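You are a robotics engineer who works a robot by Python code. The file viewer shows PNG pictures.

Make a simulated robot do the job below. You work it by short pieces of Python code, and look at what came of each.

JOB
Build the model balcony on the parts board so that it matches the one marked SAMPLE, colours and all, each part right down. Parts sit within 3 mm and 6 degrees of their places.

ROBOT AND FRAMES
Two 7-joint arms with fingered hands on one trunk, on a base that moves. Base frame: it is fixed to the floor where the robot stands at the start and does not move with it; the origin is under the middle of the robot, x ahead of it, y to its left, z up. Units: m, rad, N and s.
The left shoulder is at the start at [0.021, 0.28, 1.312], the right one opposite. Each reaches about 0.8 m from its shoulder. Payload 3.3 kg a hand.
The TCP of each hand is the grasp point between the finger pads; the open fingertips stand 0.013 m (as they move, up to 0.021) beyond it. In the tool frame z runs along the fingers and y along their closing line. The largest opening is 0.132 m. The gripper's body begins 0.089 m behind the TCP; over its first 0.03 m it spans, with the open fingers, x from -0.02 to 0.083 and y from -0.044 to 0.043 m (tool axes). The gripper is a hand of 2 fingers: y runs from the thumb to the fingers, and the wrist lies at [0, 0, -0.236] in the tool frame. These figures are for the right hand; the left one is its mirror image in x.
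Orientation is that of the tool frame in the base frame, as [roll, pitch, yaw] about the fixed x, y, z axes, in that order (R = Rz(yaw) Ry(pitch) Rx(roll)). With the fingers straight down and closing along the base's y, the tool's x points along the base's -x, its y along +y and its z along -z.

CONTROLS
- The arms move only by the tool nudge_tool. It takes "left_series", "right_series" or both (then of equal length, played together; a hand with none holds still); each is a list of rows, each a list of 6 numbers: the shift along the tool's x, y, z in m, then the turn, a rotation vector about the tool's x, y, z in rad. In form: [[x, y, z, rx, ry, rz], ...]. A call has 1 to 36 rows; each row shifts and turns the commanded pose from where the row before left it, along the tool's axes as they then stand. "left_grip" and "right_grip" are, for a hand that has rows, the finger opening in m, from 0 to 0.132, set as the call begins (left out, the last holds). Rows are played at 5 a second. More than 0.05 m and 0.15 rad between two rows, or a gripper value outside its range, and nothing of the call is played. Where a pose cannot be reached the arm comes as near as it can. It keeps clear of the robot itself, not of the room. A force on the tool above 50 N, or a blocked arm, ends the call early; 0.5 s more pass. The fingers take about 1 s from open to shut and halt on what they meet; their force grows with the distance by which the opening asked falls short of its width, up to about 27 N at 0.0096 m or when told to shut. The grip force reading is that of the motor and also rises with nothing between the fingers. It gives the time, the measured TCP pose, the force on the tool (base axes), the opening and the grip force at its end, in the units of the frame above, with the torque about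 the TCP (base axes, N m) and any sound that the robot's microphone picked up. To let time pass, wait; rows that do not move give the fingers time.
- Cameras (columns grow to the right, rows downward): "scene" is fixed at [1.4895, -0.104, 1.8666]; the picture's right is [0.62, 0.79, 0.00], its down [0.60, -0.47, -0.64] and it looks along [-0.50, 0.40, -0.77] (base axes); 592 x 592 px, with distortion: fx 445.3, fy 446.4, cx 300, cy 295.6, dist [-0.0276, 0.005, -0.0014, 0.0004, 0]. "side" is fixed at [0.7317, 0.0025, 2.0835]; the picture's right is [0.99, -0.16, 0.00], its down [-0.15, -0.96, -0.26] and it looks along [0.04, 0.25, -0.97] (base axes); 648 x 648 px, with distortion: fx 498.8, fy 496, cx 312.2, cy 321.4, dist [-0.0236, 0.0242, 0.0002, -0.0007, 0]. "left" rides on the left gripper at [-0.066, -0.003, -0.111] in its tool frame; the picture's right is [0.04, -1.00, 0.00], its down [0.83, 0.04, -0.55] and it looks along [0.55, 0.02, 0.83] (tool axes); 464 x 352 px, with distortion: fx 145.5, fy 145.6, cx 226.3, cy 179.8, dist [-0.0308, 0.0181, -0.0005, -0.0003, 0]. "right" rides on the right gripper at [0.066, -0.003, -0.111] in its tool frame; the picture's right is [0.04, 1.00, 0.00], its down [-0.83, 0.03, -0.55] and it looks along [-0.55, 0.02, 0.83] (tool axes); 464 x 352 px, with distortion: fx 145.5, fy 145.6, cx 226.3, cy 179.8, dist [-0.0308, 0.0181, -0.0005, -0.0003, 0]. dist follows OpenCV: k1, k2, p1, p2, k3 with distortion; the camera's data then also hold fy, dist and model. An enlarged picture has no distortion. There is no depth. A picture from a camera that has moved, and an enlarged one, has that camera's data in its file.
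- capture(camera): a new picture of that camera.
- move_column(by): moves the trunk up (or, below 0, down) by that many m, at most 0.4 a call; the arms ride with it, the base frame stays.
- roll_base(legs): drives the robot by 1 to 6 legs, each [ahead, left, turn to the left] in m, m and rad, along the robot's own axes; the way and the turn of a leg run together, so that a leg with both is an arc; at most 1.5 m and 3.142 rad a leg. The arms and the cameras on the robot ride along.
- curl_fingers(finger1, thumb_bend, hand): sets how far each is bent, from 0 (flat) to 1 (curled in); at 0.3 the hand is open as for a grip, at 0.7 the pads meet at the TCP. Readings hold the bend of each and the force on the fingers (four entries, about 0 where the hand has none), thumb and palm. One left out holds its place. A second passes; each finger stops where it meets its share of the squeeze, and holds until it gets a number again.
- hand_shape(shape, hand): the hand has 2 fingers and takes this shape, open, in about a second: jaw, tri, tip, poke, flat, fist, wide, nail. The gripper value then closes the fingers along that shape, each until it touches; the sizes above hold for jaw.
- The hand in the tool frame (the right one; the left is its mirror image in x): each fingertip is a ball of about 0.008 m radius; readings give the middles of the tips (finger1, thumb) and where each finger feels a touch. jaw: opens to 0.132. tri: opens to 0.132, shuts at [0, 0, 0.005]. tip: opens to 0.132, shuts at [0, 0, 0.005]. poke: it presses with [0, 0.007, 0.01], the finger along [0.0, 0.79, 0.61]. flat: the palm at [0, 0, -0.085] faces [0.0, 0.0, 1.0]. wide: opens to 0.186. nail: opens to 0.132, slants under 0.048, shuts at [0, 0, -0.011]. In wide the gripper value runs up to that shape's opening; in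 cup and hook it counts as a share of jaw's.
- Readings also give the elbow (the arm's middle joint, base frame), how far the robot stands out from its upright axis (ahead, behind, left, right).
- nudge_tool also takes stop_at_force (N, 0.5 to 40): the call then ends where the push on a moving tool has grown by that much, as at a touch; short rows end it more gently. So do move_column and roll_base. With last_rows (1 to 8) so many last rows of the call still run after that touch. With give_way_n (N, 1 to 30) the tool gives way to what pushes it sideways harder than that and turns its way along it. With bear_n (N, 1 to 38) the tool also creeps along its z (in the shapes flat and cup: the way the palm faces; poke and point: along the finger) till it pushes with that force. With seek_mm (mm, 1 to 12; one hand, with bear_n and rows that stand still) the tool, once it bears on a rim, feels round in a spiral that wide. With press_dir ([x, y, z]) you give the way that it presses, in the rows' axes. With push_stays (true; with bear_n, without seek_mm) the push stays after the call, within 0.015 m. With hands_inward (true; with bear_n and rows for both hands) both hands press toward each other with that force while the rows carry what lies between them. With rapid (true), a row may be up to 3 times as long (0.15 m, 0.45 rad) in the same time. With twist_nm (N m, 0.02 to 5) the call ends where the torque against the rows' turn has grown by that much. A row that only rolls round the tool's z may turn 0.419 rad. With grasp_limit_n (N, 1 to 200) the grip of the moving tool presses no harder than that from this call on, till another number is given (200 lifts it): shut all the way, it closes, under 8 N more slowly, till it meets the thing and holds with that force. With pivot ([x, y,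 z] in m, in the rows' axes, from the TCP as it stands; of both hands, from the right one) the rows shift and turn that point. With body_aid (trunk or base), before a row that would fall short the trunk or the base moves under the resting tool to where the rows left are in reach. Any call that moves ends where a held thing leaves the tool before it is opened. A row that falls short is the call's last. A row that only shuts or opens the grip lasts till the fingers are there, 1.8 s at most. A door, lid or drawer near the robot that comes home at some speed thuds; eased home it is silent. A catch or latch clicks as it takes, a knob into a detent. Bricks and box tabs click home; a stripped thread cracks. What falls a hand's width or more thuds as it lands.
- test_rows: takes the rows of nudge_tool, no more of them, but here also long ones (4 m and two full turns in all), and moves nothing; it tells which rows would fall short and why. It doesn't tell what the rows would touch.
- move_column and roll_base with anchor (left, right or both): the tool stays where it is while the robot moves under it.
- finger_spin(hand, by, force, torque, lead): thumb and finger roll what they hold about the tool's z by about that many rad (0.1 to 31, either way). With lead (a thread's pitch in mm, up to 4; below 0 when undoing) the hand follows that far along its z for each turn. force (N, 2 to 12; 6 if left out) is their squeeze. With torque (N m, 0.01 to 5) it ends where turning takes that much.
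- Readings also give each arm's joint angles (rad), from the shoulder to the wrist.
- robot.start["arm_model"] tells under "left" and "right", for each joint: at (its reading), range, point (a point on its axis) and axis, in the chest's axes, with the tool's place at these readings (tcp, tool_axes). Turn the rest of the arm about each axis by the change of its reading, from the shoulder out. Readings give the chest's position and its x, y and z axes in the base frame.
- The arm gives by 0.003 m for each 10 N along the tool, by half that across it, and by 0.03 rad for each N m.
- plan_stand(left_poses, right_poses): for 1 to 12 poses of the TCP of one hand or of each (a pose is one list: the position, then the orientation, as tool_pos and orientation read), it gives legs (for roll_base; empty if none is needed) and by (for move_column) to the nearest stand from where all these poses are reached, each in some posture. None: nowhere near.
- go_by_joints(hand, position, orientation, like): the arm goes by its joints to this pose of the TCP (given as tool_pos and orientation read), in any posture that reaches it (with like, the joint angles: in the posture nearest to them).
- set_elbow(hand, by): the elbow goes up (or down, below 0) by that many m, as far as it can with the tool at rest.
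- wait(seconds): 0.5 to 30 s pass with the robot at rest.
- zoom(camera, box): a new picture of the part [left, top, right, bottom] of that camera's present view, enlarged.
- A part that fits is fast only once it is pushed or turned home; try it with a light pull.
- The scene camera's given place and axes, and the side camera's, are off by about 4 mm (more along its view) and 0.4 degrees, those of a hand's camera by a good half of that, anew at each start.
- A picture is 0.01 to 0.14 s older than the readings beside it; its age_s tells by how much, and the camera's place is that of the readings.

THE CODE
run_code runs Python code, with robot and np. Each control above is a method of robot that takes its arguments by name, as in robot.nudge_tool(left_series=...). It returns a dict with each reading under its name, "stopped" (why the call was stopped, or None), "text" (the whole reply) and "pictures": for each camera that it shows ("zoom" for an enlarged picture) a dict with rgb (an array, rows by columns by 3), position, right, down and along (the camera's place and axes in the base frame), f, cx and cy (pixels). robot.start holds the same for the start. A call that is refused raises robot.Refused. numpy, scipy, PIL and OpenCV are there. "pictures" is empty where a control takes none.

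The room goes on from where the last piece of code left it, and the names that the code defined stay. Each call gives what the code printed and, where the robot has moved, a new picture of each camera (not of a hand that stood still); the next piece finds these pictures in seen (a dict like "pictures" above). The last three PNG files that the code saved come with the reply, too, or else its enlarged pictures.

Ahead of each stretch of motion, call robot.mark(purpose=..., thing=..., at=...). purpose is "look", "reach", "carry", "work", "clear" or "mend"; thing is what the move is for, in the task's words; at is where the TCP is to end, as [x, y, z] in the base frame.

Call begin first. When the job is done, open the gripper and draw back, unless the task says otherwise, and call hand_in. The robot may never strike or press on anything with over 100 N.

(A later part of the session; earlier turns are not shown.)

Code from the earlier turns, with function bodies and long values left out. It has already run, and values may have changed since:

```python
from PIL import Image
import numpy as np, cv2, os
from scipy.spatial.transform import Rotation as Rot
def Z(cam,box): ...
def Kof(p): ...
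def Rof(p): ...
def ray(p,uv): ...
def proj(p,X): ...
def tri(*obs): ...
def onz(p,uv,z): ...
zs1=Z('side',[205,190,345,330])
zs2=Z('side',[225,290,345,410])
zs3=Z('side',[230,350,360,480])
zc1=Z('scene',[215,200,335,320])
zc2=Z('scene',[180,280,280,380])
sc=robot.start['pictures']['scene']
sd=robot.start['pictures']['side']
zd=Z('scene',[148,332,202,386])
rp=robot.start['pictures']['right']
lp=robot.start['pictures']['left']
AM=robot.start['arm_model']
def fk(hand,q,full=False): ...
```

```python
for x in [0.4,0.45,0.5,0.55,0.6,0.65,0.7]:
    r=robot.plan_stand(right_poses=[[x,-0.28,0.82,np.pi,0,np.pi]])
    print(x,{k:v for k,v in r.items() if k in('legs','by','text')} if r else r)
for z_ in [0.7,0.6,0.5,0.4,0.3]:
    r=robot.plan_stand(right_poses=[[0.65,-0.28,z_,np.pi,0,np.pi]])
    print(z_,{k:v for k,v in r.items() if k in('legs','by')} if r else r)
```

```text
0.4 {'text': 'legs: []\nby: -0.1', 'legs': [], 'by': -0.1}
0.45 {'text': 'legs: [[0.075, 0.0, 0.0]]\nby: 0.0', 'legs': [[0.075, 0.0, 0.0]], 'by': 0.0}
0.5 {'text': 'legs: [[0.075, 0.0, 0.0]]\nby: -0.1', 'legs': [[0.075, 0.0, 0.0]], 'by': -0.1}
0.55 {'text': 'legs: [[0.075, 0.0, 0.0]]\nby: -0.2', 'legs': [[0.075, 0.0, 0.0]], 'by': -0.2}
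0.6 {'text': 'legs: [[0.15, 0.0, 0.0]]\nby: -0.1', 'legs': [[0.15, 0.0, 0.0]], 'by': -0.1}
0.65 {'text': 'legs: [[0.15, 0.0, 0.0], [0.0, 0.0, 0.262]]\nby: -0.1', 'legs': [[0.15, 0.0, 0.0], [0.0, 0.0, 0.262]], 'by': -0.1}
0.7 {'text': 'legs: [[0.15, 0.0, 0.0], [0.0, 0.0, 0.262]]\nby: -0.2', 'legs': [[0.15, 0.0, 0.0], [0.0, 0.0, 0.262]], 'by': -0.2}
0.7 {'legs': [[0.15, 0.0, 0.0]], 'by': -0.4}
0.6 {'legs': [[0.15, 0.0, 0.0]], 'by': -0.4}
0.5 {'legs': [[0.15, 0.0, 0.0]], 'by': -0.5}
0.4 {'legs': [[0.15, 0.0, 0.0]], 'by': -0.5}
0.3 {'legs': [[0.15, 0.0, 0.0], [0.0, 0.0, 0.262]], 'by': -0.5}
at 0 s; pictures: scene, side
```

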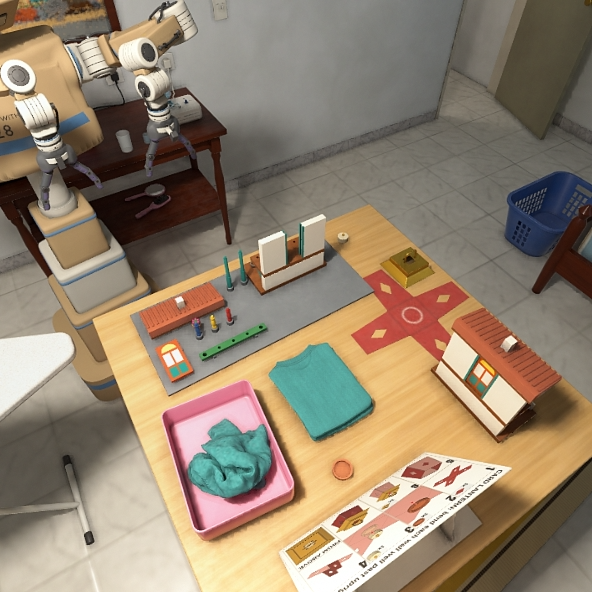

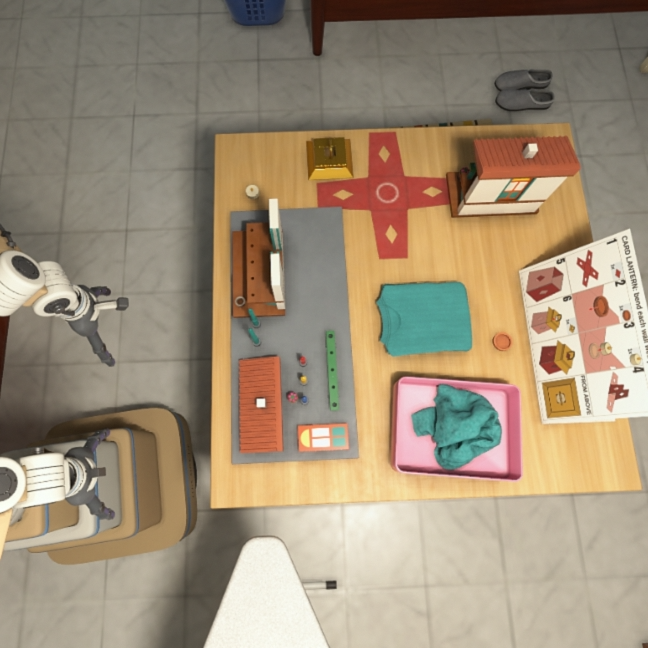

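```python
from scipy.optimize import least_squares
A0=-0.11; O=np.array([0.653,0.49,0]); RB=Rot.from_euler('z',A0).as_matrix()
def W(u,v,z): return O+RB@np.array([u,v,z])
def B(p): return RB.T@(np.array(p)-O)
def Rx(a): return Rot.from_euler('x',a).as_matrix()
def Ry(a): return Rot.from_euler('y',a).as_matrix()
def Rz(a): return Rot.from_euler('z',a).as_matrix()
DOWN=np.diag([-1.,1,-1])
def ori(hand,camaz,tilt=0,lean=0):
    # camaz: azimuth (board frame) in which the camera stands out; tilt: fingers toward +u ; lean: fingers toward +v
    az=camaz-np.pi if hand=='right' else camaz
    return RB@Rx(lean)@Ry(-tilt)@Rz(az)@DOWN
def ik(hand,p,R,q0,w=0.01):
    rg=np.array(AM[hand]['range'])
    def f(q):
        t,Rq=fk(hand,q)
        return np.r_[(t-p),0.25*Rot.from_matrix(Rq@R.T).as_rotvec(),w*0.1*(q-q0)]
    s=least_squares(f,np.clip(q0,rg[:,0]+0.081,rg[:,1]-0.081),bounds=(rg[:,0]+0.08,rg[:,1]-0.08),max_nfev=40)
    return s.x,np.linalg.norm(s.fun[:6])
d=np.radians
def poses(hand,railaz):
    return [('doorpick',(0.11,-0.445,0.825),ori(hand,0,d(45))),
    ('doormid',(0.08,-0.2,1.1),ori(hand,np.pi/2*(1 if hand=='left' else -1),d(45))),
    ('doorhigh',(0.064,0,1.14),ori(hand,np.pi,d(45))),
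    ('doorlow',(0.064,0,1.02),ori(hand,np.pi,d(45))),
    ('blue',(0.119,-0.351,0.85),ori(hand,np.pi,d(20))),
    ('h4',(0,0.045,0.92),ori(hand,np.pi,d(20))),
    ('pil',(0,-0.193,0.92),ori(hand,np.pi,d(20))),
    ('h5',(0,0.09,1.02),ori(hand,np.pi,d(20))),
    ('ring',(-0.04,-0.095,0.84),ori(hand,np.pi,d(20))),
    ('rail',(0.192,-0.277,0.82),ori(hand,railaz)),
    ('railhigh',(0,0,1.05),ori(hand,railaz)),
    ('raillow',(0,0,0.94),ori(hand,railaz)),
    ('roof',(0.012,-0.358,0.86),ori(hand,np.pi,d(20))),
    ('roofhigh',(0.02,0,1.1),ori(hand,np.pi,d(20)))]
def evalstand(hand,th,vs,H,railaz,verbose=False,marg=0.04):
    ext=0.185*abs(np.cos(th))+0.165*abs(np.sin(th))+0.1
    s=1 if hand=='left' else -1
    ub=-0.118-ext-marg; vb=vs-s*0.28*np.cos(th)
    c=W(ub,vb,H);Rc=Rz(A0+th);q=np.array(AM[hand]['at']);out=[]
    for n,p,R in poses(hand,railaz):
        q,e=ik(hand,Rc.T@(W(*p)-c),Rc.T@R,q)
        out.append(e)
        if verbose: print(n,round(e,4),q.round(2),B(c+Rc@fk(hand,q,True)[2][3]).round(2))
    if verbose: print('base',c,A0+th)
    return np.array(out)
import time;t0=time.time()
for hand,sg in(('left',-1),('right',1)):
  for th in(45,65):
    for vs in(-0.25,-0.15):
      for H in(1.15,1.25):
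        e=evalstand(hand,sg*d(th),vs,H,np.pi/2*(1 if hand=='left' else -1))
        print(hand,th,vs,H,(e*1000).round(0).astype(int))
print(time.time()-t0)
```

```text
left 45 -0.25 1.15 [  0 188 139 132 115  97 211  74 186   0   0   0   0 145]
left 45 -0.25 1.25 [  0  22   4  25   0   0   0   0   0   0 114  77 165   0]
left 45 -0.15 1.15 [  0  96 276 273   0   0  21   9  31  22   0   0   0 252]
left 45 -0.15 1.25 [  0  27   0   0   0   0   3   0   0   0 179   0   0   0]
left 65 -0.25 1.15 [ 30  72 128 150   0  21  63  62  22   0  11   0  40  99]
left 65 -0.25 1.25 [  0  73 148 151   0  18  43  35  22   0  56   0   0 112]
left 65 -0.15 1.15 [  0 154 316 319   0  91  73 127  75   0  87  38   0 294]
left 65 -0.15 1.25 [  0  79 110  87   0   0  54   4  19   0  41   0   0  88]
right 45 -0.25 1.15 [ 0  5 55 45  0 37 22 67  4  0 23  0 56 38]
right 45 -0.25 1.25 [ 0 29 45 43  0 64  3 64 48 46  0 13  0 16]
right 45 -0.15 1.15 [ 0  3 16 10  0  0 21 18 39  0  0  0  0  0]
right 45 -0.15 1.25 [ 0 25  8 14  0 12  2  8 19 38  0  0  0  0]
right 65 -0.25 1.15 [ 45 202  62  44   0   6  73  38  41   0   0   0  32  23]
right 65 -0.25 1.25 [33 82 45 42  0 27 54 24 46  0  0  0  0  0]
right 65 -0.15 1.15 [384 232  80  73   0  13  71   0  88   0   0   0   0   0]
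right 65 -0.15 1.25 [ 39 132  47  49   0   0  51   0  39   0   0   0   0 185]
13.32396411895752
at 0 s; pictures: none, as the robot has not moved
```

```python
def rodr(a,th):
    K=np.array([[0,-a[2],a[1]],[a[2],0,-a[0]],[-a[1],a[0],0]])
    return np.eye(3)+np.sin(th)[:,None,None]*K+(1-np.cos(th))[:,None,None]*(K@K)
def fkb(hand,Q):
    m=AM[hand];n=len(Q);R=np.tile(np.eye(3),(n,1,1));t=np.zeros((n,3));P=[];Ax=[]
    for i in range(7):
        a=np.array(m['axis'][i]);a=a/np.linalg.norm(a);p=np.array(m['point'][i])
        P.append(R@p+t);Ax.append(R@a)
        Ri=rodr(a,Q[:,i]-m['at'][i]);t=t+np.einsum('nij,nj->ni',R,p-Ri@p);R=R@Ri
    return R@np.array(m['tcp'])+t,R@np.array(m['tool_axes']).T,np.stack(P,1),np.stack(Ax,1)
def ikb(hand,p,R,Q,it=60,mg=0.06):
    rg=np.array(AM[hand]['range']);lo=rg[:,0]+mg;hi=rg[:,1]-mg;Q=np.clip(Q,lo,hi)
    for k in range(it):
        t,Rq,P,Ax=fkb(hand,Q)
        e=np.c_[p-t,0.25*Rot.from_matrix(R@Rq.transpose(0,2,1)).as_rotvec()]
        J=np.concatenate([np.cross(Ax,t[:,None]-P),0.25*Ax],2).transpose(0,2,1)
        g=np.einsum('nij,ni->nj',J,e)
        blk=((Q<=lo+1e-9)&(g<0))|((Q>=hi-1e-9)&(g>0))
        J=J*(~blk)[:,None,:]
        dq=np.einsum('nij,ni->nj',J,np.linalg.solve(J@J.transpose(0,2,1)+4e-4*np.eye(6),e[...,None])[...,0])
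        dq*=np.minimum(1,0.4/(np.abs(dq).max(1,keepdims=True)+1e-9));Q=np.clip(Q+dq,lo,hi)
    t,Rq,P,Ax=fkb(hand,Q)
    e=np.c_[p-t,0.25*Rot.from_matrix(R@Rq.transpose(0,2,1)).as_rotvec()]
    return Q,np.linalg.norm(e,axis=1),P
rng=np.random.default_rng(0)
def standof(hand,th,vs,H,marg=0.04):
    ext=0.185*abs(np.cos(th))+0.165*abs(np.sin(th))+0.1
    s=1 if hand=='left' else -1
    return W(-0.118-ext-marg,vs-s*0.28*np.cos(th),H),Rz(A0+th)
def evalstand(hand,th,vs,H,railaz,verbose=False):
    c,Rc=standof(hand,th,vs,H);rg=np.array(AM[hand]['range']);out=[]
    ps=poses(hand,railaz);n=24
    p=np.repeat([Rc.T@(W(*x[1])-c) for x in ps],n,0);R=np.repeat([Rc.T@x[2] for x in ps],n,0)
    Q,e,P=ikb(hand,p,R,rng.uniform(rg[:,0],rg[:,1],(len(p),7)))
    for i,x in enumerate(ps):
        ee=e[i*n:(i+1)*n];out.append(ee.min())
        if verbose:
            ok=np.where(ee<0.001)[0]+i*n
            ok=ok[np.argsort(Q[ok,2])]
            print(x[0],round(ee.min(),4))
            for j in ok[np.unique(np.linspace(0,len(ok)-1,4).astype(int))] if len(ok) else []: print('    ',Q[j].round(2),B(c+Rc@P[j,3]).round(2))
    return np.array(out)
t0=time.time()
for hand,sg in(('left',-1),('right',1)):
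  for th in(0,25,45,65):
    for vs in(-0.25,-0.15):
      for H in(1.1,1.2,1.3):
        e=evalstand(hand,sg*d(th),vs,H,np.pi/2*(1 if hand=='left' else -1))
        print(hand,th,vs,H,(e*1000).round(0).astype(int))
print(time.time()-t0)
```

```text
left 0 -0.25 1.1 [ 0  0  0  0  0  0  0  0  0 48 15  0  0  0]
left 0 -0.25 1.2 [ 0  0  0  0  0  0  0  0  0 60  0  0  0  0]
left 0 -0.25 1.3 [ 0  0  0  0  0  0  0  0  0 86  0  0  0  0]
left 0 -0.15 1.1 [ 0  0  0  0  0  0  0  0  0 56  2  0  0  0]
left 0 -0.15 1.2 [ 0  0  0  0  0  0  0  0  0 67  0  0  0  0]
left 0 -0.15 1.3 [ 5  0  0  0  0  0  0  0  0 97  0  0  0  0]
left 25 -0.25 1.1 [0 0 0 0 0 0 0 0 0 0 0 0 0 0]
left 25 -0.25 1.2 [ 0  0  0  0  0  0  0  0  0 10  0  0  0  0]
left 25 -0.25 1.3 [ 0  0  0  0  0  0  0  0  0 39  0  0  0  0]
left 25 -0.15 1.1 [0 0 0 0 0 0 0 0 0 5 0 0 0 0]
left 25 -0.15 1.2 [ 0  0  0  0  0  0  0  0  0 18  0  0  0  0]
left 25 -0.15 1.3 [ 0  0  0  0  0  0  0  0  0 46  0  0  0  0]
left 45 -0.25 1.1 [0 0 0 0 0 0 8 0 0 0 0 0 0 0]
left 45 -0.25 1.2 [ 0 10  0  0  0  0  6  0  0  0  0  0  0  0]
left 45 -0.25 1.3 [ 0 17  0  0  0  0  0  0  0  0  0  0  0  0]
left 45 -0.15 1.1 [ 0  0  0  0  0  0 14  0 38  0  0  0  0  0]
left 45 -0.15 1.2 [ 0 15  0  0  0  0 12  0  7  0  0  0  0  0]
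left 45 -0.15 1.3 [ 0 22  0  0  0  0  0  0  0  0  0  0  0  0]
left 65 -0.25 1.1 [ 4 12 32 34  0 25 55 54 29  0  0  0 43 16]
left 65 -0.25 1.2 [ 0 56 33 24  0 11 54 39  1  0  0  0 20  1]
left 65 -0.25 1.3 [ 0 70 34  0  0  0 14 24  0  0  0  0  0  0]
left 65 -0.15 1.1 [ 0 18  0 16  0  0 64  0 83  0  0  0  0  0]
left 65 -0.15 1.2 [ 0 62  9 29  0  0 65  0 48  0  0  0  0  0]
left 65 -0.15 1.3 [ 0 79 29  7  0  0 23  0  0  0  0  0  0  6]
right 0 -0.25 1.1 [ 0  0  0  0  0  0  0 28  0 48 26  3  0  1]
right 0 -0.25 1.2 [ 0  0  0  0  0  0  0 20  0 63  3  0  0  0]
right 0 -0.25 1.3 [ 0  0  0  0  0  0  0 18  0 86  0  1  0  0]
right 0 -0.15 1.1 [ 0  0  0  0  0  0  0  0  0 56  3  0  0  0]
right 0 -0.15 1.2 [ 0  0  0  0  0  0  0  0  0 67  0  0  0  0]
right 0 -0.15 1.3 [ 1  0  0  0  0  0  0  0  0 94  0  0  0  0]
right 25 -0.25 1.1 [0 0 0 0 0 0 0 0 0 0 1 0 0 0]
right 25 -0.25 1.2 [0 0 0 0 0 0 0 0 0 8 0 0 0 0]
right 25 -0.25 1.3 [ 0  0  0  0  0  0  0  0  0 37  0  0  0  0]
right 25 -0.15 1.1 [0 0 0 0 0 0 0 0 0 6 0 0 0 0]
right 25 -0.15 1.2 [ 0  0  0  0  0  0  0  0  0 19  0  0  0  0]
right 25 -0.15 1.3 [ 0  0  0  0  0  0  0  0  0 50  0  0  0  0]
right 45 -0.25 1.1 [ 0  0  0  0  0  0 15  0 11  0  0  0  0  0]
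right 45 -0.25 1.2 [ 0 17  0  0  0  0 13  0  0  0  0  0  0  0]
right 45 -0.25 1.3 [ 0 25 40  0  0  0  0  0  0  0  0  0  0  0]
right 45 -0.15 1.1 [ 0  0 23  0  0  0 14  0 45  0  0  0  0 16]
right 45 -0.15 1.2 [ 0 13  0  6  0  0 12  0 14  0  0  0  0  0]
right 45 -0.15 1.3 [ 0 21  6  0  0  0  0  0  0  0  0  0  0  0]
right 65 -0.25 1.1 [ 0 20 71 43  0  0 64  0 49  0  0  0 35 19]
right 65 -0.25 1.2 [ 0 64 10 38  0  4 65  0 18  0  0  0 12  0]
right 65 -0.25 1.3 [ 0 81 38 22  0  0 24  0  0  0  0  0  0  0]
right 65 -0.15 1.1 [ 0 14 54 36  0  7 62  0 96  0  0  0  0 24]
right 65 -0.15 1.2 [ 0 59 47 49  0  5 62  0 60  0  0  0  0  0]
right 65 -0.15 1.3 [ 0 74 48 31  0  0 21  0  0  0  0  0  0 22]
12.160412073135376
at 0 s; pictures: none, as the robot has not moved
```

```python
e=evalstand('left',-d(30),-0.24,1.15,np.pi/2,True)
print(standof('left',-d(30),-0.24,1.15))
```

```text
doorpick 0.0
     [ 1.5   0.57 -1.85  1.71 -1.35 -0.88 -1.44] [-0.06 -0.26  1.13]
     [ 0.48  0.54 -0.66  1.84  0.07 -1.56  2.65] [-0.16 -0.2   0.93]
     [ 0.5   0.45 -0.39  1.78 -0.91 -1.57 -2.94] [-0.16 -0.23  0.93]
     [ 0.46 -0.33  0.02  1.71  1.35 -0.88  0.55] [-0.27 -0.4   0.92]
doormid 0.0
     [ 0.24  2.51 -0.24  2.25 -0.72 -0.02 -0.27] [-0.28 -0.08  1.38]
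     [ 0.24  2.49 -0.23  2.25 -0.74 -0.02 -0.27] [-0.28 -0.08  1.38]
     [ 0.22  2.    0.27  2.23 -1.41 -0.09 -0.34] [-0.22 -0.02  1.28]
     [ 2.62 -0.2   1.85  2.25  0.88 -0.03 -0.08] [-0.23 -0.35  1.4 ]
doorhigh 0.0
     [ 0.66  2.51 -0.81  1.82 -0.63  0.38  0.61] [-0.36 -0.02  1.34]
     [ 0.68  2.5  -0.8   1.82 -0.65  0.37  0.6 ] [-0.36 -0.02  1.34]
     [ 1.08  2.1  -0.49  1.71 -1.41  0.12  0.34] [-0.31  0.03  1.24]
     [2.91 0.31 1.54 1.79 0.94 0.3  1.21] [-0.24 -0.18  1.41]
doorlow 0.0
     [ 0.3   2.51 -1.26  1.99  0.11  0.08  0.71] [-0.3  -0.05  1.36]
     [ 1.85  2.07 -1.25  1.89 -1.4  -0.18  0.25] [-0.31  0.04  1.13]
     [ 1.33  2.19 -1.14  1.94 -1.   -0.05  0.36] [-0.34  0.04  1.2 ]
     [ 2.52  0.54  1.51  1.92  1.22 -0.11  1.05] [-0.15 -0.17  1.34]
blue 0.0
     [ 2.01  0.76 -2.4   1.65 -0.96 -0.06  1.37] [-0.07 -0.2   1.23]
     [ 1.56  0.9  -1.6   1.55 -1.4  -0.32  1.16] [-0.07 -0.17  1.15]
     [-1.02  2.51  0.48  1.68 -0.76  0.02  1.47] [-0.08 -0.22  1.26]
     [ 2.06 -0.14  2.51  1.71  0.48  0.09  2.11] [-0.13 -0.4   1.27]
h4 0.0
     [-0.81  2.43 -1.56  1.68  1.11  0.17  1.17] [-0.12 -0.14  1.29]
     [ 1.26  2.06 -1.24  1.64 -1.27  0.1   0.17] [-0.31  0.04  1.19]
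     [ 0.6   2.22 -1.19  1.74 -0.66  0.32  0.41] [-0.29  0.    1.28]
     [2.53 0.71 1.65 1.71 0.87 0.26 1.07] [-0.14 -0.13  1.32]
pil 0.0
     [-0.19  2.51 -0.46  2.33 -0.39 -0.05  1.32] [-0.2  -0.12  1.37]
     [ 0.14  1.78 -0.03  2.31 -1.41 -0.1   1.26] [-0.19 -0.01  1.22]
     [ 1.89 -0.1   1.6   2.31  1.4  -0.1   1.44] [-0.11 -0.39  1.24]
     [ 2.79  0.4   2.51  2.33 -0.01 -0.04  1.35] [-0.19 -0.19  1.39]
h5 0.0
     [ 0.38  2.38 -1.1   1.5  -0.6   0.7   0.38] [-0.29 -0.03  1.34]
     [ 0.71  2.18 -0.85  1.35 -1.25  0.47  0.03] [-0.3   0.01  1.28]
     [2.5  0.77 1.25 1.3  1.41 0.36 1.44] [-0.15 -0.11  1.31]
     [2.91 0.66 1.55 1.48 0.73 0.67 1.08] [-0.21 -0.1   1.36]
ring 0.0
     [ 0.66  2.05 -1.22  2.26 -0.71 -0.25  0.78] [-0.27  0.01  1.24]
     [ 0.07  2.2  -1.03  2.26 -0.27 -0.23  0.83] [-0.22 -0.03  1.3 ]
     [ 1.78  0.39  1.79  2.23  1.39 -0.32  1.04] [-0.06 -0.26  1.2 ]
     [ 2.91  0.82  2.14  2.27  0.03 -0.23  0.88] [-0.19 -0.08  1.32]
rail 0.0
     [ 1.07  0.4   0.16  0.59  0.3  -1.71  2.94] [-0.08 -0.27  1.05]
     [ 1.2   0.52  0.18  0.3  -0.65 -1.55 -2.52] [-0.06 -0.24  1.09]
     [ 1.17  0.51  0.21  0.36 -0.63 -1.59 -2.54] [-0.06 -0.24  1.08]
     [ 1.04  0.43  0.27  0.62 -0.18 -1.72 -2.94] [-0.08 -0.26  1.04]
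railhigh 0.0
     [-0.06  2.3  -0.42  1.23 -1.41  0.84 -1.45] [-0.21 -0.07  1.33]
     [2.45 0.55 1.49 1.23 1.41 0.84 0.21] [-0.13 -0.17  1.33]
     [2.46 0.54 1.5  1.24 1.4  0.84 0.21] [-0.13 -0.17  1.34]
     [ 2.69  0.48  1.78  1.43  0.73  1.04 -0.19] [-0.17 -0.17  1.37]
raillow 0.0
     [-0.31  2.44 -0.96  1.61 -0.15  0.78 -0.69] [-0.18 -0.11  1.35]
     [-0.05  2.23 -0.69  1.54 -0.85  0.68 -1.05] [-0.2  -0.06  1.31]
     [ 0.17  1.97 -0.44  1.39 -1.41  0.43 -1.31] [-0.21 -0.02  1.26]
     [2.1  0.58 1.57 1.42 1.33 0.48 0.04] [-0.09 -0.19  1.27]
roof 0.0
     [ 2.19  0.7  -2.51  2.16 -0.99 -0.21  1.81] [-0.09 -0.2   1.27]
     [ 1.83  0.9  -1.94  2.13 -1.41 -0.29  1.74] [-0.07 -0.17  1.19]
     [-0.9   2.51  0.52  2.17 -0.89 -0.2   1.82] [-0.09 -0.21  1.28]
     [-1.09  2.33  0.87  2.15 -1.19 -0.24  1.77] [-0.08 -0.18  1.24]
roofhigh 0.0
     [ 0.32  2.5  -0.7   1.6  -0.88  0.74  0.51] [-0.3  -0.06  1.37]
     [ 0.45  2.29 -0.44  1.5  -1.35  0.56  0.3 ] [-0.29 -0.02  1.33]
     [ 0.47  2.26 -0.4   1.48 -1.41  0.53  0.27] [-0.28 -0.02  1.32]
     [2.91 0.34 1.71 1.63 0.67 0.79 1.24] [-0.23 -0.17  1.41]
(array([0.1023, 0.0654, 1.15  ]), array([[ 0.8059,  0.592 ,  0.    ],
       [-0.592 ,  0.8059, -0.    ],
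       [-0.    ,  0.    ,  1.    ]]))
at 0 s; pictures: none, as the robot has not moved
```

```python
from scipy.spatial.transform import Slerp
def track(hand,q,p,R,it=12):
    rg=np.array(AM[hand]['range']);mid=rg.mean(1);half=(rg[:,1]-rg[:,0])/2
    for k in range(it):
        t,Rq,P,Ax=fkb(hand,q[None]);t=t[0];Rq=Rq[0];P=P[0];Ax=Ax[0]
        e=np.r_[p-t,0.25*Rot.from_matrix(R@Rq.T).as_rotvec()]
        J=np.r_[np.cross(Ax,t-P).T,0.25*Ax.T]
        x=(q-mid)/half
        g=J.T@e;blk=((x>0.985)&(g>0))|((x<-0.985)&(g<0));J2=J*(~blk)
        Jp=J2.T@np.linalg.inv(J2@J2.T+2e-4*np.eye(6))
        n=np.linalg.svd(J)[2][-1]
        dq=Jp@e+(np.clip(-n@(x**7/half)*0.3,-0.03,0.03)*n if k<it-4 else 0)
        dq*=min(1,0.2/(np.abs(dq).max()+1e-9));q=np.clip(q+dq,rg[:,0]+0.01,rg[:,1]-0.01)
    t,Rq=fk(hand,q)
    return q,np.linalg.norm(np.r_[p-t,0.25*Rot.from_matrix(R@Rq.T).as_rotvec()])
def simpath(hand,th,vs,H,way,verbose=False,marg=0.02):
    c,Rc=standof(hand,th,vs,H,marg);q=np.array(AM[hand]['at']);p0,R0=fk(hand,q);out=[]
    for n,p,R in way:
        p1=Rc.T@(W(*p)-c);R1=Rc.T@R;rv=Rot.from_matrix(R1@R0.T).as_rotvec()
        N=int(max(np.linalg.norm(p1-p0)/0.05,np.linalg.norm(rv)/0.2))+1;em=0
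        for s in np.arange(1,N+1)/N:
            q,e=track(hand,q,p0+s*(p1-p0),Rot.from_rotvec(rv*s).as_matrix()@R0);em=max(em,e)
        out.append(em);p0,R0=p1,R1
        if verbose: print(n.ljust(9),round(em,4),q.round(2),B(c+Rc@fk(hand,q,True)[2][3]).round(2))
    if verbose: print(c,A0+th)
    return np.array(out)
def way(hand,roll,railaz,T=20):
    o=lambda *a:ori(hand,*a)
    return [('pre',(0.0,-0.35,1.05),o(roll,d(25))),('dooru',(0.08,-0.445,0.9),o(0,d(45))),('doorpick',(0.11,-0.445,0.825),o(0,d(45))),('dooru',(0.11,-0.445,0.97),o(0,d(45))),
    ('doormid',(0.08,-0.25,1.1),o(roll,d(45))),('doorhigh',(0.064,0,1.14),o(np.pi,d(45))),('doorlow',(0.064,0,1.02),o(np.pi,d(45))),
    ('up',(0.03,-0.1,1.07),o(np.pi,d(30))),('blue',(0.119,-0.351,0.85),o(np.pi,d(T))),('up',(0,-0.15,1.0),o(np.pi,d(T))),('h4',(0,0.045,0.92),o(np.pi,d(T))),
    ('pil',(0,-0.193,0.92),o(np.pi,d(T))),('h5',(0,0.09,1.02),o(np.pi,d(T))),('ring',(-0.04,-0.095,0.84),o(np.pi,d(T))),
    ('rail',(0.192,-0.277,0.82),o(railaz)),('railhigh',(0,0,1.05),o(railaz)),('raillow',(0,0,0.94),o(railaz)),
    ('roof',(0.012,-0.358,0.86),o(np.pi,d(T))),('roofhigh',(0.02,0,1.08),o(np.pi,d(T)))]
t0=time.time()
for th in(20,30):
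  for vs in(-0.3,-0.22):
    for H in(1.15,1.25):
      for roll in (np.pi/2,-np.pi/2):
        e=simpath('right',d(th),vs,H,way('right',roll,roll));print(th,vs,H,round(roll,1),(e*1000).round(0).astype(int))
print(time.time()-t0)
```

```text
20 -0.3 1.15 1.6 [36 38 31 65 63  1  0  0  0  0  0  0  0  0 22 10  0  0  0]
20 -0.3 1.15 -1.6 [36 16  0  0  0  0  0  0  0  0  0  0  0  0 23 10  0  0  0]
20 -0.3 1.25 1.6 [ 0  4 63 30 46 16  0  0  0  0  0  0  0  0 31 15  0  0  0]
20 -0.3 1.25 -1.6 [ 0  0  0  0  0  0  0  0  0  0  0  0  0  0 31 15  0  0  0]
20 -0.22 1.15 1.6 [65 64  0 28 25  0  0  0  0  0  0  0  0  0 25  7  4  0  0]
20 -0.22 1.15 -1.6 [ 65  63   0   0   2  81  80  77   0   0  74  44 104  82  47  85  54  17  54]
20 -0.22 1.25 1.6 [41 39  0  0  0  0  0  0  0  0  0  0  0  0 31 35  4  0  0]
20 -0.22 1.25 -1.6 [41 36  0  0  0  0  0  0  0  0  0  0  0  0 32 13  0  0  0]
30 -0.3 1.15 1.6 [ 69 100  14  67  67 115 101  84   0   0  95  95 141 102  39  81  76  44  94]
30 -0.3 1.15 -1.6 [ 61  81   0   0   0 115 101  84   0   0  95  95 141 102  23  92  84  30  94]
30 -0.3 1.25 1.6 [52 57  0 15 74 32  0  0  0  0  0  0  0  0  8 13 14  0  0]
30 -0.3 1.25 -1.6 [46 50  0  0  9  0  0  0  0  0  0  0  0  0  8 29  0  0  0]
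30 -0.22 1.15 1.6 [139 145   0  34  32  59  37  61   0   0  45  15 100  98  17  65  57   5  29]
30 -0.22 1.15 -1.6 [134 155   0   0   0  79  37  61   0   0  45  15 100  98  17  32  21   0  29]
30 -0.22 1.25 1.6 [109 105   0   0   4  42  44  18   0   0  70  42  74  59  75  47  59  24  60]
30 -0.22 1.25 -1.6 [109 102   0   0   0  61  44  18   0   0  70  42  74  59  75  48  68   1  60]
14.474363088607788
at 0 s; pictures: none, as the robot has not moved
```

```python
def way2(hand,roll,railaz,T=20):
    o=lambda *a:ori(hand,*a)
    return [('pre',(0.03,-0.25,1.05),o(roll,d(20))),('dooru',(0.09,-0.44,0.9),o(0,d(45))),('doorpick',(0.11,-0.445,0.825),o(0,d(45))),('dooru',(0.11,-0.42,0.97),o(0,d(45))),
    ('doormid',(0.1,-0.22,1.1),o(roll,d(45))),('doorhigh',(0.064,0,1.14),o(np.pi,d(45))),('doorlow',(0.064,0,1.02),o(np.pi,d(45))),
    ('up',(0.03,-0.1,1.07),o(np.pi,d(30))),('blue',(0.119,-0.351,0.85),o(np.pi,d(T))),('up',(0,-0.15,1.0),o(np.pi,d(T))),('h4',(0,0.045,0.92),o(np.pi,d(T))),
    ('pil',(0,-0.193,0.92),o(np.pi,d(T))),('h5',(0,0.09,1.02),o(np.pi,d(T))),('ring',(-0.04,-0.095,0.84),o(np.pi,d(T))),
    ('rail',(0.192,-0.277,0.82),o(railaz)),('railhigh',(0,0,1.05),o(railaz)),('raillow',(0,0,0.94),o(railaz)),
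    ('roof',(0.012,-0.358,0.86),o(np.pi,d(T))),('roofhigh',(0.02,0,1.08),o(np.pi,d(T)))]
for H in(1.24,1.31):
    e=simpath('right',d(22),-0.28,H,way2('right',-np.pi/2,-np.pi/2),True)
```

```text
pre       0.0 [ 2.43  0.96 -2.29  2.17 -1.3   0.05 -0.1 ] [-0.14 -0.44  1.37]
dooru     0.0 [ 1.39  1.71 -2.01  1.94 -0.21 -0.52 -2.87] [-0.26 -0.55  1.23]
doorpick  0.0 [ 1.08  1.47 -2.01  1.66  0.1  -0.45 -2.84] [-0.2  -0.53  1.2 ]
dooru     0.0 [ 1.27  1.71 -1.54  2.02 -0.62 -0.52 -2.68] [-0.25 -0.55  1.24]
doormid   0.0 [ 2.37  0.86 -2.23  2.23 -1.32 -0.4   0.07] [-0.13 -0.41  1.38]
doorhigh  0.0 [ 2.39  0.01 -2.19  1.78 -1.22 -0.    2.01] [-0.16 -0.18  1.44]
doorlow   0.0 [ 2.08 -0.04 -2.25  1.79 -1.23 -0.3   2.16] [-0.12 -0.15  1.37]
up        0.0 [ 2.34  0.39 -2.19  2.1  -1.19 -0.01  1.96] [-0.12 -0.28  1.42]
blue      0.0 [ 1.52  1.17 -1.96  1.52 -0.88 -0.23  0.71] [-0.13 -0.46  1.22]
up        0.0 [ 2.15  0.62 -2.15  2.19 -1.23 -0.08  1.87] [-0.09 -0.33  1.36]
h4        0.0 [ 1.81 -0.05 -2.12  1.45 -1.15 -0.03  1.88] [-0.1  -0.13  1.3 ]
pil       0.0 [ 1.9   0.78 -2.19  2.19 -1.18 -0.36  1.73] [-0.08 -0.37  1.3 ]
h5        0.0 [ 2.05 -0.2  -2.12  1.27 -1.19  0.3   1.83] [-0.14 -0.11  1.36]
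ring      0.0 [ 1.64  0.33 -2.2   1.97 -1.13 -0.48  2.01] [-0.06 -0.24  1.24]
rail      0.0246 [ 1.41  0.39 -2.55  0.36 -0.76  0.82 -0.73] [-0.07 -0.27  1.17]
railhigh  0.0069 [ 2.13  0.09 -2.18  1.32 -1.18  0.68  0.  ] [-0.11 -0.18  1.38]
raillow   0.0 [ 1.87  0.11 -2.16  1.33 -1.1   0.42  0.04] [-0.08 -0.18  1.31]
roof      0.0 [ 1.48  1.45 -1.9   2.04 -0.97 -0.47  0.86] [-0.19 -0.52  1.23]
roofhigh  0.0 [ 2.26  0.1  -2.13  1.62 -1.17  0.33  1.82] [-0.13 -0.2   1.42]
[0.1823 0.5215 1.24  ] 0.2739724354387525
pre       0.0 [ 2.16  1.   -2.24  2.17 -1.24 -0.18 -0.11] [-0.12 -0.44  1.39]
dooru     0.0 [ 1.02  1.52 -1.97  1.76  0.13 -0.5  -2.87] [-0.22 -0.53  1.28]
doorpick  0.0 [ 0.84  1.26 -1.99  1.39  0.28 -0.41 -2.77] [-0.18 -0.5   1.23]
dooru     0.0 [ 1.09  1.62 -1.7   1.91 -0.25 -0.55 -2.8 ] [-0.23 -0.54  1.3 ]
doormid   0.0 [ 1.99  0.93 -2.03  2.21 -1.38 -0.65  0.07] [-0.1  -0.41  1.38]
doorhigh  0.0 [ 2.21 -0.01 -2.22  1.81 -1.23 -0.18  2.11] [-0.14 -0.16  1.47]
doorlow   0.0 [ 1.85 -0.05 -2.27  1.69 -1.25 -0.47  2.15] [-0.1  -0.14  1.37]
up        0.0 [ 2.12  0.38 -2.21  2.09 -1.19 -0.22  2.01] [-0.09 -0.26  1.44]
blue      0.0 [ 1.26  1.08 -1.89  1.35 -0.69 -0.23  0.64] [-0.12 -0.45  1.25]
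up        0.0 [ 1.86  0.64 -2.07  2.13 -1.26 -0.31  1.83] [-0.07 -0.33  1.37]
h4        0.0 [ 1.58 -0.05 -2.08  1.3  -1.15 -0.2   1.77] [-0.1  -0.13  1.3 ]
pil       0.0 [ 1.6   0.79 -2.1   2.05 -1.11 -0.55  1.59] [-0.07 -0.37  1.3 ]
h5        0.0 [ 1.84 -0.19 -2.09  1.22 -1.2   0.1   1.81] [-0.13 -0.1   1.37]
ring      0.0 [ 1.37  0.36 -2.12  1.76 -1.07 -0.63  1.79] [-0.07 -0.25  1.24]
rail      0.0397 [ 1.23  0.37 -2.55  0.27 -0.55  0.79 -0.59] [-0.08 -0.26  1.2 ]
railhigh  0.0195 [ 1.94  0.12 -2.11  1.33 -1.18  0.47  0.01] [-0.09 -0.18  1.4 ]
raillow   0.0 [ 1.67  0.1  -2.13  1.21 -1.09  0.28 -0.04] [-0.08 -0.17  1.33]
roof      0.0 [ 1.12  1.36 -1.79  1.87 -0.68 -0.52  0.72] [-0.18 -0.51  1.27]
roofhigh  0.0 [ 2.07  0.12 -2.11  1.65 -1.17  0.13  1.86] [-0.1  -0.19  1.44]
[0.1823 0.5215 1.31  ] 0.2739724354387525
at 0 s; pictures: none, as the robot has not moved
```

```python
foot=onz(sc,(229,243),0.0);print('console foot',foot, onz(lp,(179,176),0.0))
assert foot[0]<-0.38
robot.mark(purpose='reach',thing='door on the parts board',at=[0.505,0.63,1.12])
r=robot.roll_base(legs=[[0,0,0.275],[0.3106,0.4544,0]])
print(r['text'])
```

```text
console foot [-0.3312  0.7835  0.    ] [-0.3195  0.8031  0.    ]
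Traceback (most recent call last):
  File "code17", line 3, in <module>
    assert foot[0]<-0.38
           ^^^^^^^^^^^^^
AssertionError
at 0 s; pictures: none, as the robot has not moved
```

```python
o,v=ray(sc,(228,131));t=np.linalg.lstsq(v[:2,None],foot[:2]-o[:2],rcond=None)[0][0];top=o+t*v;print('top corner',top)
print(onz(sc,(100,168),top[2]),onz(sc,(0,199),top[2]))
print([onz(lp,uv,top[2]) for uv in [(160,237),(230,239),(290,240)]])
print([onz(lp,uv,0.25) for uv in [(170,194),(230,197),(275,200)]])
z=Z('scene',[0,60,260,320]);z=Z('left',[150,90,330,290])
```

```text
top corner [-0.2918  0.8564  0.727 ]
[-0.385   0.2468  0.727 ] [-0.4363 -0.1664  0.727 ]
[array([-0.2663,  0.7009,  0.727 ]), array([-0.2985,  0.3141,  0.727 ]), array([-0.3247, -0.025 ,  0.727 ])]
[array([-0.3441,  0.8188,  0.25  ]), array([-0.3978,  0.3061,  0.25  ]), array([-0.4494, -0.0905,  0.25  ])]
at 0 s; pictures: 049_zoom.png, 050_zoom.png
```

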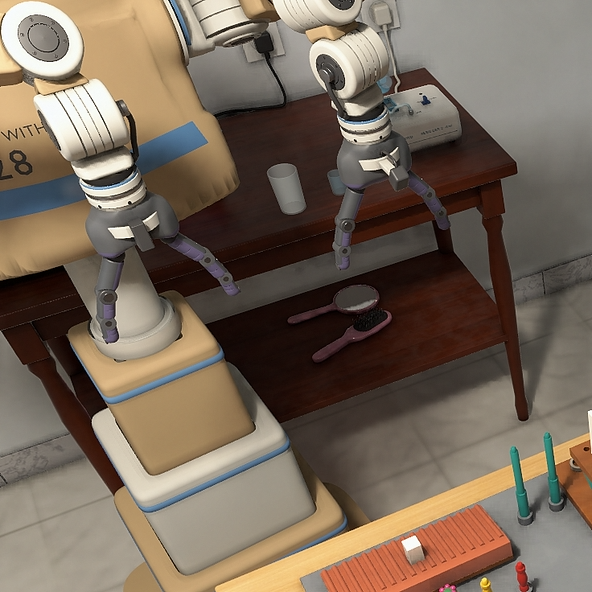

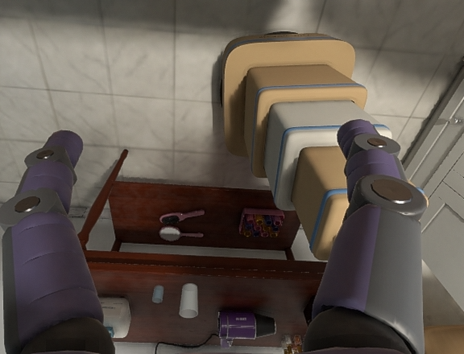

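```python
robot.mark(purpose='reach',thing='door on the parts board',at=[0.505,0.63,1.12])
r=robot.roll_base(legs=[[0,0,0.275],[0.3106,0.4544,0]])
print(r['text'])
```

```text
clock: 4.2
left_tool_pos: [0.4379, 0.9125, 1.1094]
left_orientation: [-3.141, 0.001, -2.872]
left_ft_force: [-0.5, -1.0, -0.5]
left_torque: [0.01, 0.02, -0.01]
left_gripper_width: 0.1319
left_grasp_force: 0.1
left_shape: jaw
left_bend: [0.3, 0.3]
left_finger forces: [0.1, 0.1, 0.0, 0.0, 0.0, 0.0]
left_fingertips: [[0.001, 0.0741, 0.0053], [-0.0001, -0.0742, 0.0053]]
left_joint angles: [2.126, 0.771, -1.916, 1.984, -1.463, 0.372, -1.976]
left_elbow: [0.2642, 1.025, 1.421]
right_tool_pos: [0.5027, 0.63, 1.1226]
right_orientation: [-3.141, 0.001, -2.873]
right_ft_force: [0.5, -0.5, -0.6]
right_torque: [0.02, 0.02, 0.02]
right_gripper_width: 0.1317
right_grasp_force: 0.1
right_shape: jaw
right_bend: [0.3, 0.3]
right_finger forces: [0.1, 0.0, 0.0, 0.1, 0.0, 0.1]
right_fingertips: [[-0.0012, 0.0738, 0.0051], [0.0002, -0.0733, 0.0053]]
right_joint angles: [2.082, -0.265, -1.763, 1.316, -1.375, 0.552, 1.588]
right_elbow: [0.4773, 0.4201, 1.4403]
trunk travel left (down, up): [-0.593, 0.168]
robot x, y, heading: [0.1742, 0.5234, 0.267]
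stands out: [0.448, 0.303, 0.534, 0.342]
chest position: [0.18, 0.5219, 1.3101]
chest axes: [[0.9639, 0.2663, -0.0085], [-0.2663, 0.9639, -0.0012], [0.0078, 0.0034, 1.0]]
at 4 s; pictures: scene, right, left, side
```

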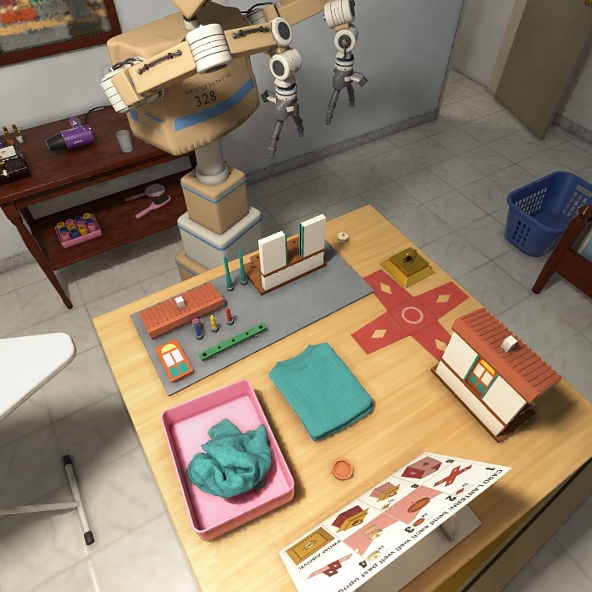

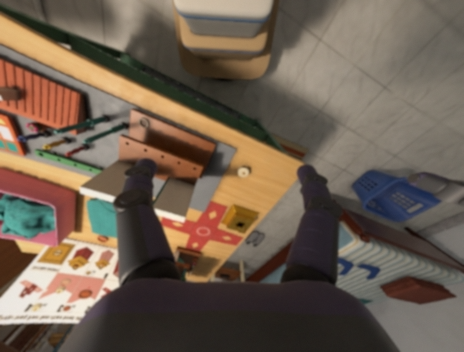

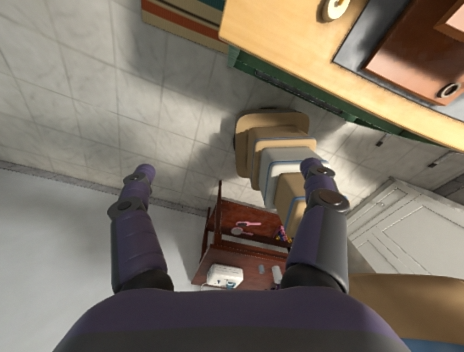

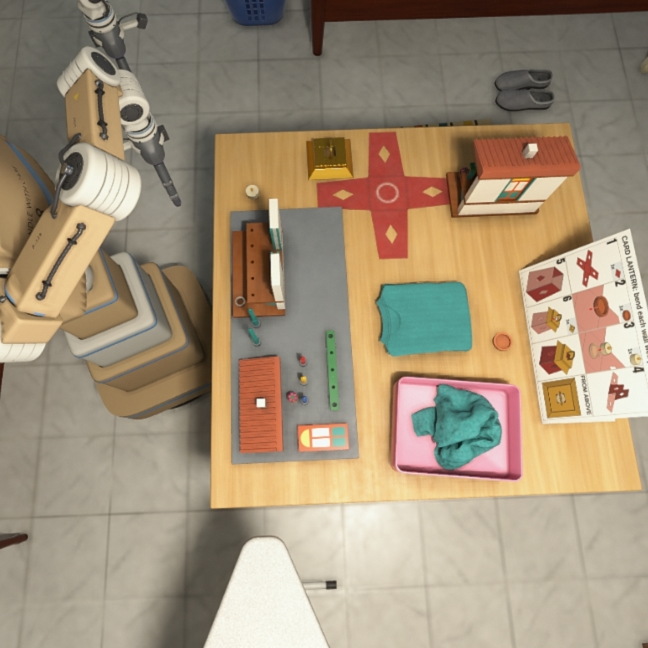

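```python
last=r
ra1=Z('right',[112,100,222,184]);ra2=Z('right',[0,85,130,184]);ra3=Z('right',[170,235,250,295])
```

```text
at 4 s; pictures: 053_zoom.png, 054_zoom.png, 055_zoom.png
```

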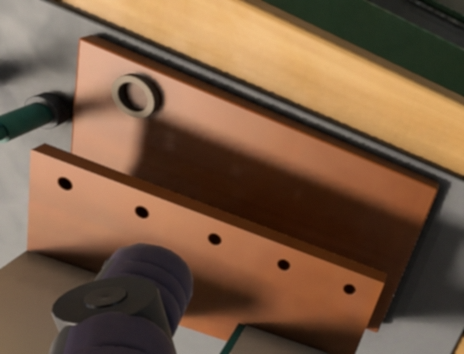

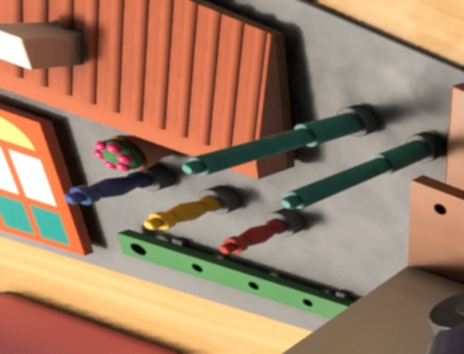

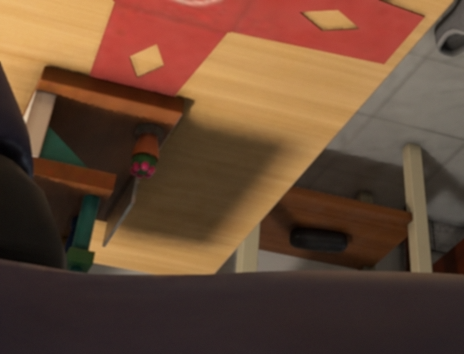

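```python
from scipy import ndimage as ndi
def blob(p,uv,r=14,thr=None):
    g=p['rgb'].astype(float).max(2);x,y=int(round(uv[0])),int(round(uv[1]))
    s=g[y-r:y+r+1,x-r:x+r+1];bg=np.median(np.r_[s[0],s[-1],s[:,0],s[:,-1]]);lo=np.percentile(s,3)
    th=bg-(thr or 0.3)*(bg-lo)
    m=ndi.binary_fill_holes(s<th);lab,n=ndi.label(m);k=lab[r,r]
    if k==0: return None
    yy,xx=np.nonzero(lab==k);return np.array([xx.mean()+x-r,yy.mean()+y-r]),len(xx)
def show(items,name='v.png',r=24,k=4,cols=5):
    tiles=[]
    for it in items:
        p,uv=it[0],it[1];M=np.array([[k,0,-k*(uv[0]-r)],[0,k,-k*(uv[1]-r)]],float)
        t=cv2.warpAffine(np.ascontiguousarray(p['rgb']),M,(2*r*k,2*r*k),flags=cv2.INTER_CUBIC)
        c=r*k;cv2.drawMarker(t,(c,c),(255,0,255),cv2.MARKER_CROSS,10,1)
        if len(it)>2: cv2.putText(t,str(it[2]),(3,12),0,0.45,(255,255,0),1)
        tiles.append(t)
    while len(tiles)%cols: tiles.append(np.zeros_like(tiles[0]))
    Image.fromarray(np.vstack([np.hstack(tiles[i:i+cols]) for i in range(0,len(tiles),cols)])).save(name)
OBS=[]
def ob(p,cam,name,uv,sig=0.7,pose=None): OBS.append((p,cam,name,np.array(uv,float),sig,pose))
for i,uv in enumerate([(222,486),(221,409),(219.5,333),(218,259),(217,186)]):
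    b=blob(zs1,uv,12);print(b);ob(zs1,'side','h%d'%(i+1),b[0],0.5)
for n,uv in [('h1',(210,283)),('h4',(391,205))]:
    b=blob(zc1,uv,10);print(b);ob(zc1,'scene',n,b[0],0.5)
for i,uv in enumerate([(65,183),(142,212),(214,239),(284,265),(349,289)]):
    b=blob(ra1,uv,12,0.5);print(b);ob(ra1,'right','h%d'%(i+1),b[0],0.5,'a')
for i,(a,b_,c) in enumerate([((588,618),(146,439),(138,248)),((583,523),(233,398),(197,268)),((578,430),(317,356),(253,286)),((573,338),(398,316),(308,303)),((567,247),(479,277),None)]):
    n='r%d'%(i+1)
    b=blob(zs2,a,17);print(b);ob(zs2,'side',n,b[0],0.7)
    b=blob(zc2,b_,15);print(b);ob(zc2,'scene',n,b[0],0.7)
    if c: b=blob(ra2,c,9,0.5);print(b);ob(ra2,'right',n,b[0],0.8,'a')
for n,a,b_ in [('w1',(346,440),(231,220)),('w2',(308,441),(214,200)),('w3',(334,41),(547,88)),('w4',(297,42),(531,70))]:
    ob(zs1,'side',n,a,1);ob(zc1,'scene',n,b_,1)
for n,a,b_ in [('d1',(338,377),(307,76)),('d2',(343,505),(79,184)),('d3',(591,493),(257,541)),('d4',(583,365),(497,422))]:
    ob(zs3,'side',n,a,1);ob(zd,'scene',n,b_,1.5)
ob(zs1,'side','f1',(197,521),1);ob(zc1,'scene','f1',(173,282),1);ob(ra1,'right','f1',(32,150),1,'a')
ob(zs1,'side','f2',(192,155),1);ob(ra1,'right','f2',(385,281),1,'a')
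ob(zs1,'side','ring',(162.5,515.5),1);ob(ra1,'right','ring',(134,96),1,'a')
show([(o[0],o[3],o[2]) for o in OBS],r=16,k=4,cols=9)
```

```text
(array([221.8611, 485.4444]), 180)
(array([220.5304, 408.4696]), 181)
(array([219.1098, 332.948 ]), 173)
(array([217.9286, 258.6369]), 168)
(array([216.5774, 185.6667]), 168)
(array([210.0971, 282.2233]), 103)
(array([390.3011, 205.5269]), 93)
(array([ 64.6885, 183.3607]), 122)
(array([141.4128, 211.8899]), 109)
(array([214.1827, 238.8654]), 104)
(array([283.2065, 264.4565]), 92)
(array([348.9036, 288.8313]), 83)
(array([589.0665, 618.4354]), 526)
(array([146.4279, 439.4577]), 437)
(array([137.9109, 248.901 ]), 101)
(array([583.391 , 523.2872]), 289)
(array([232.4958, 397.4407]), 236)
(array([196.6875, 267.3958]), 48)
(array([578.0794, 429.6029]), 277)
(array([316.6222, 356.3333]), 225)
(array([252.8864, 285.2045]), 44)
(array([572.7807, 337.7732]), 269)
(array([398.5787, 316.2963]), 216)
(array([307.0976, 302.2439]), 41)
(array([567.7086, 247.5157]), 477)
(array([478.5356, 277.2427]), 379)
at 4 s; pictures: v.png
```

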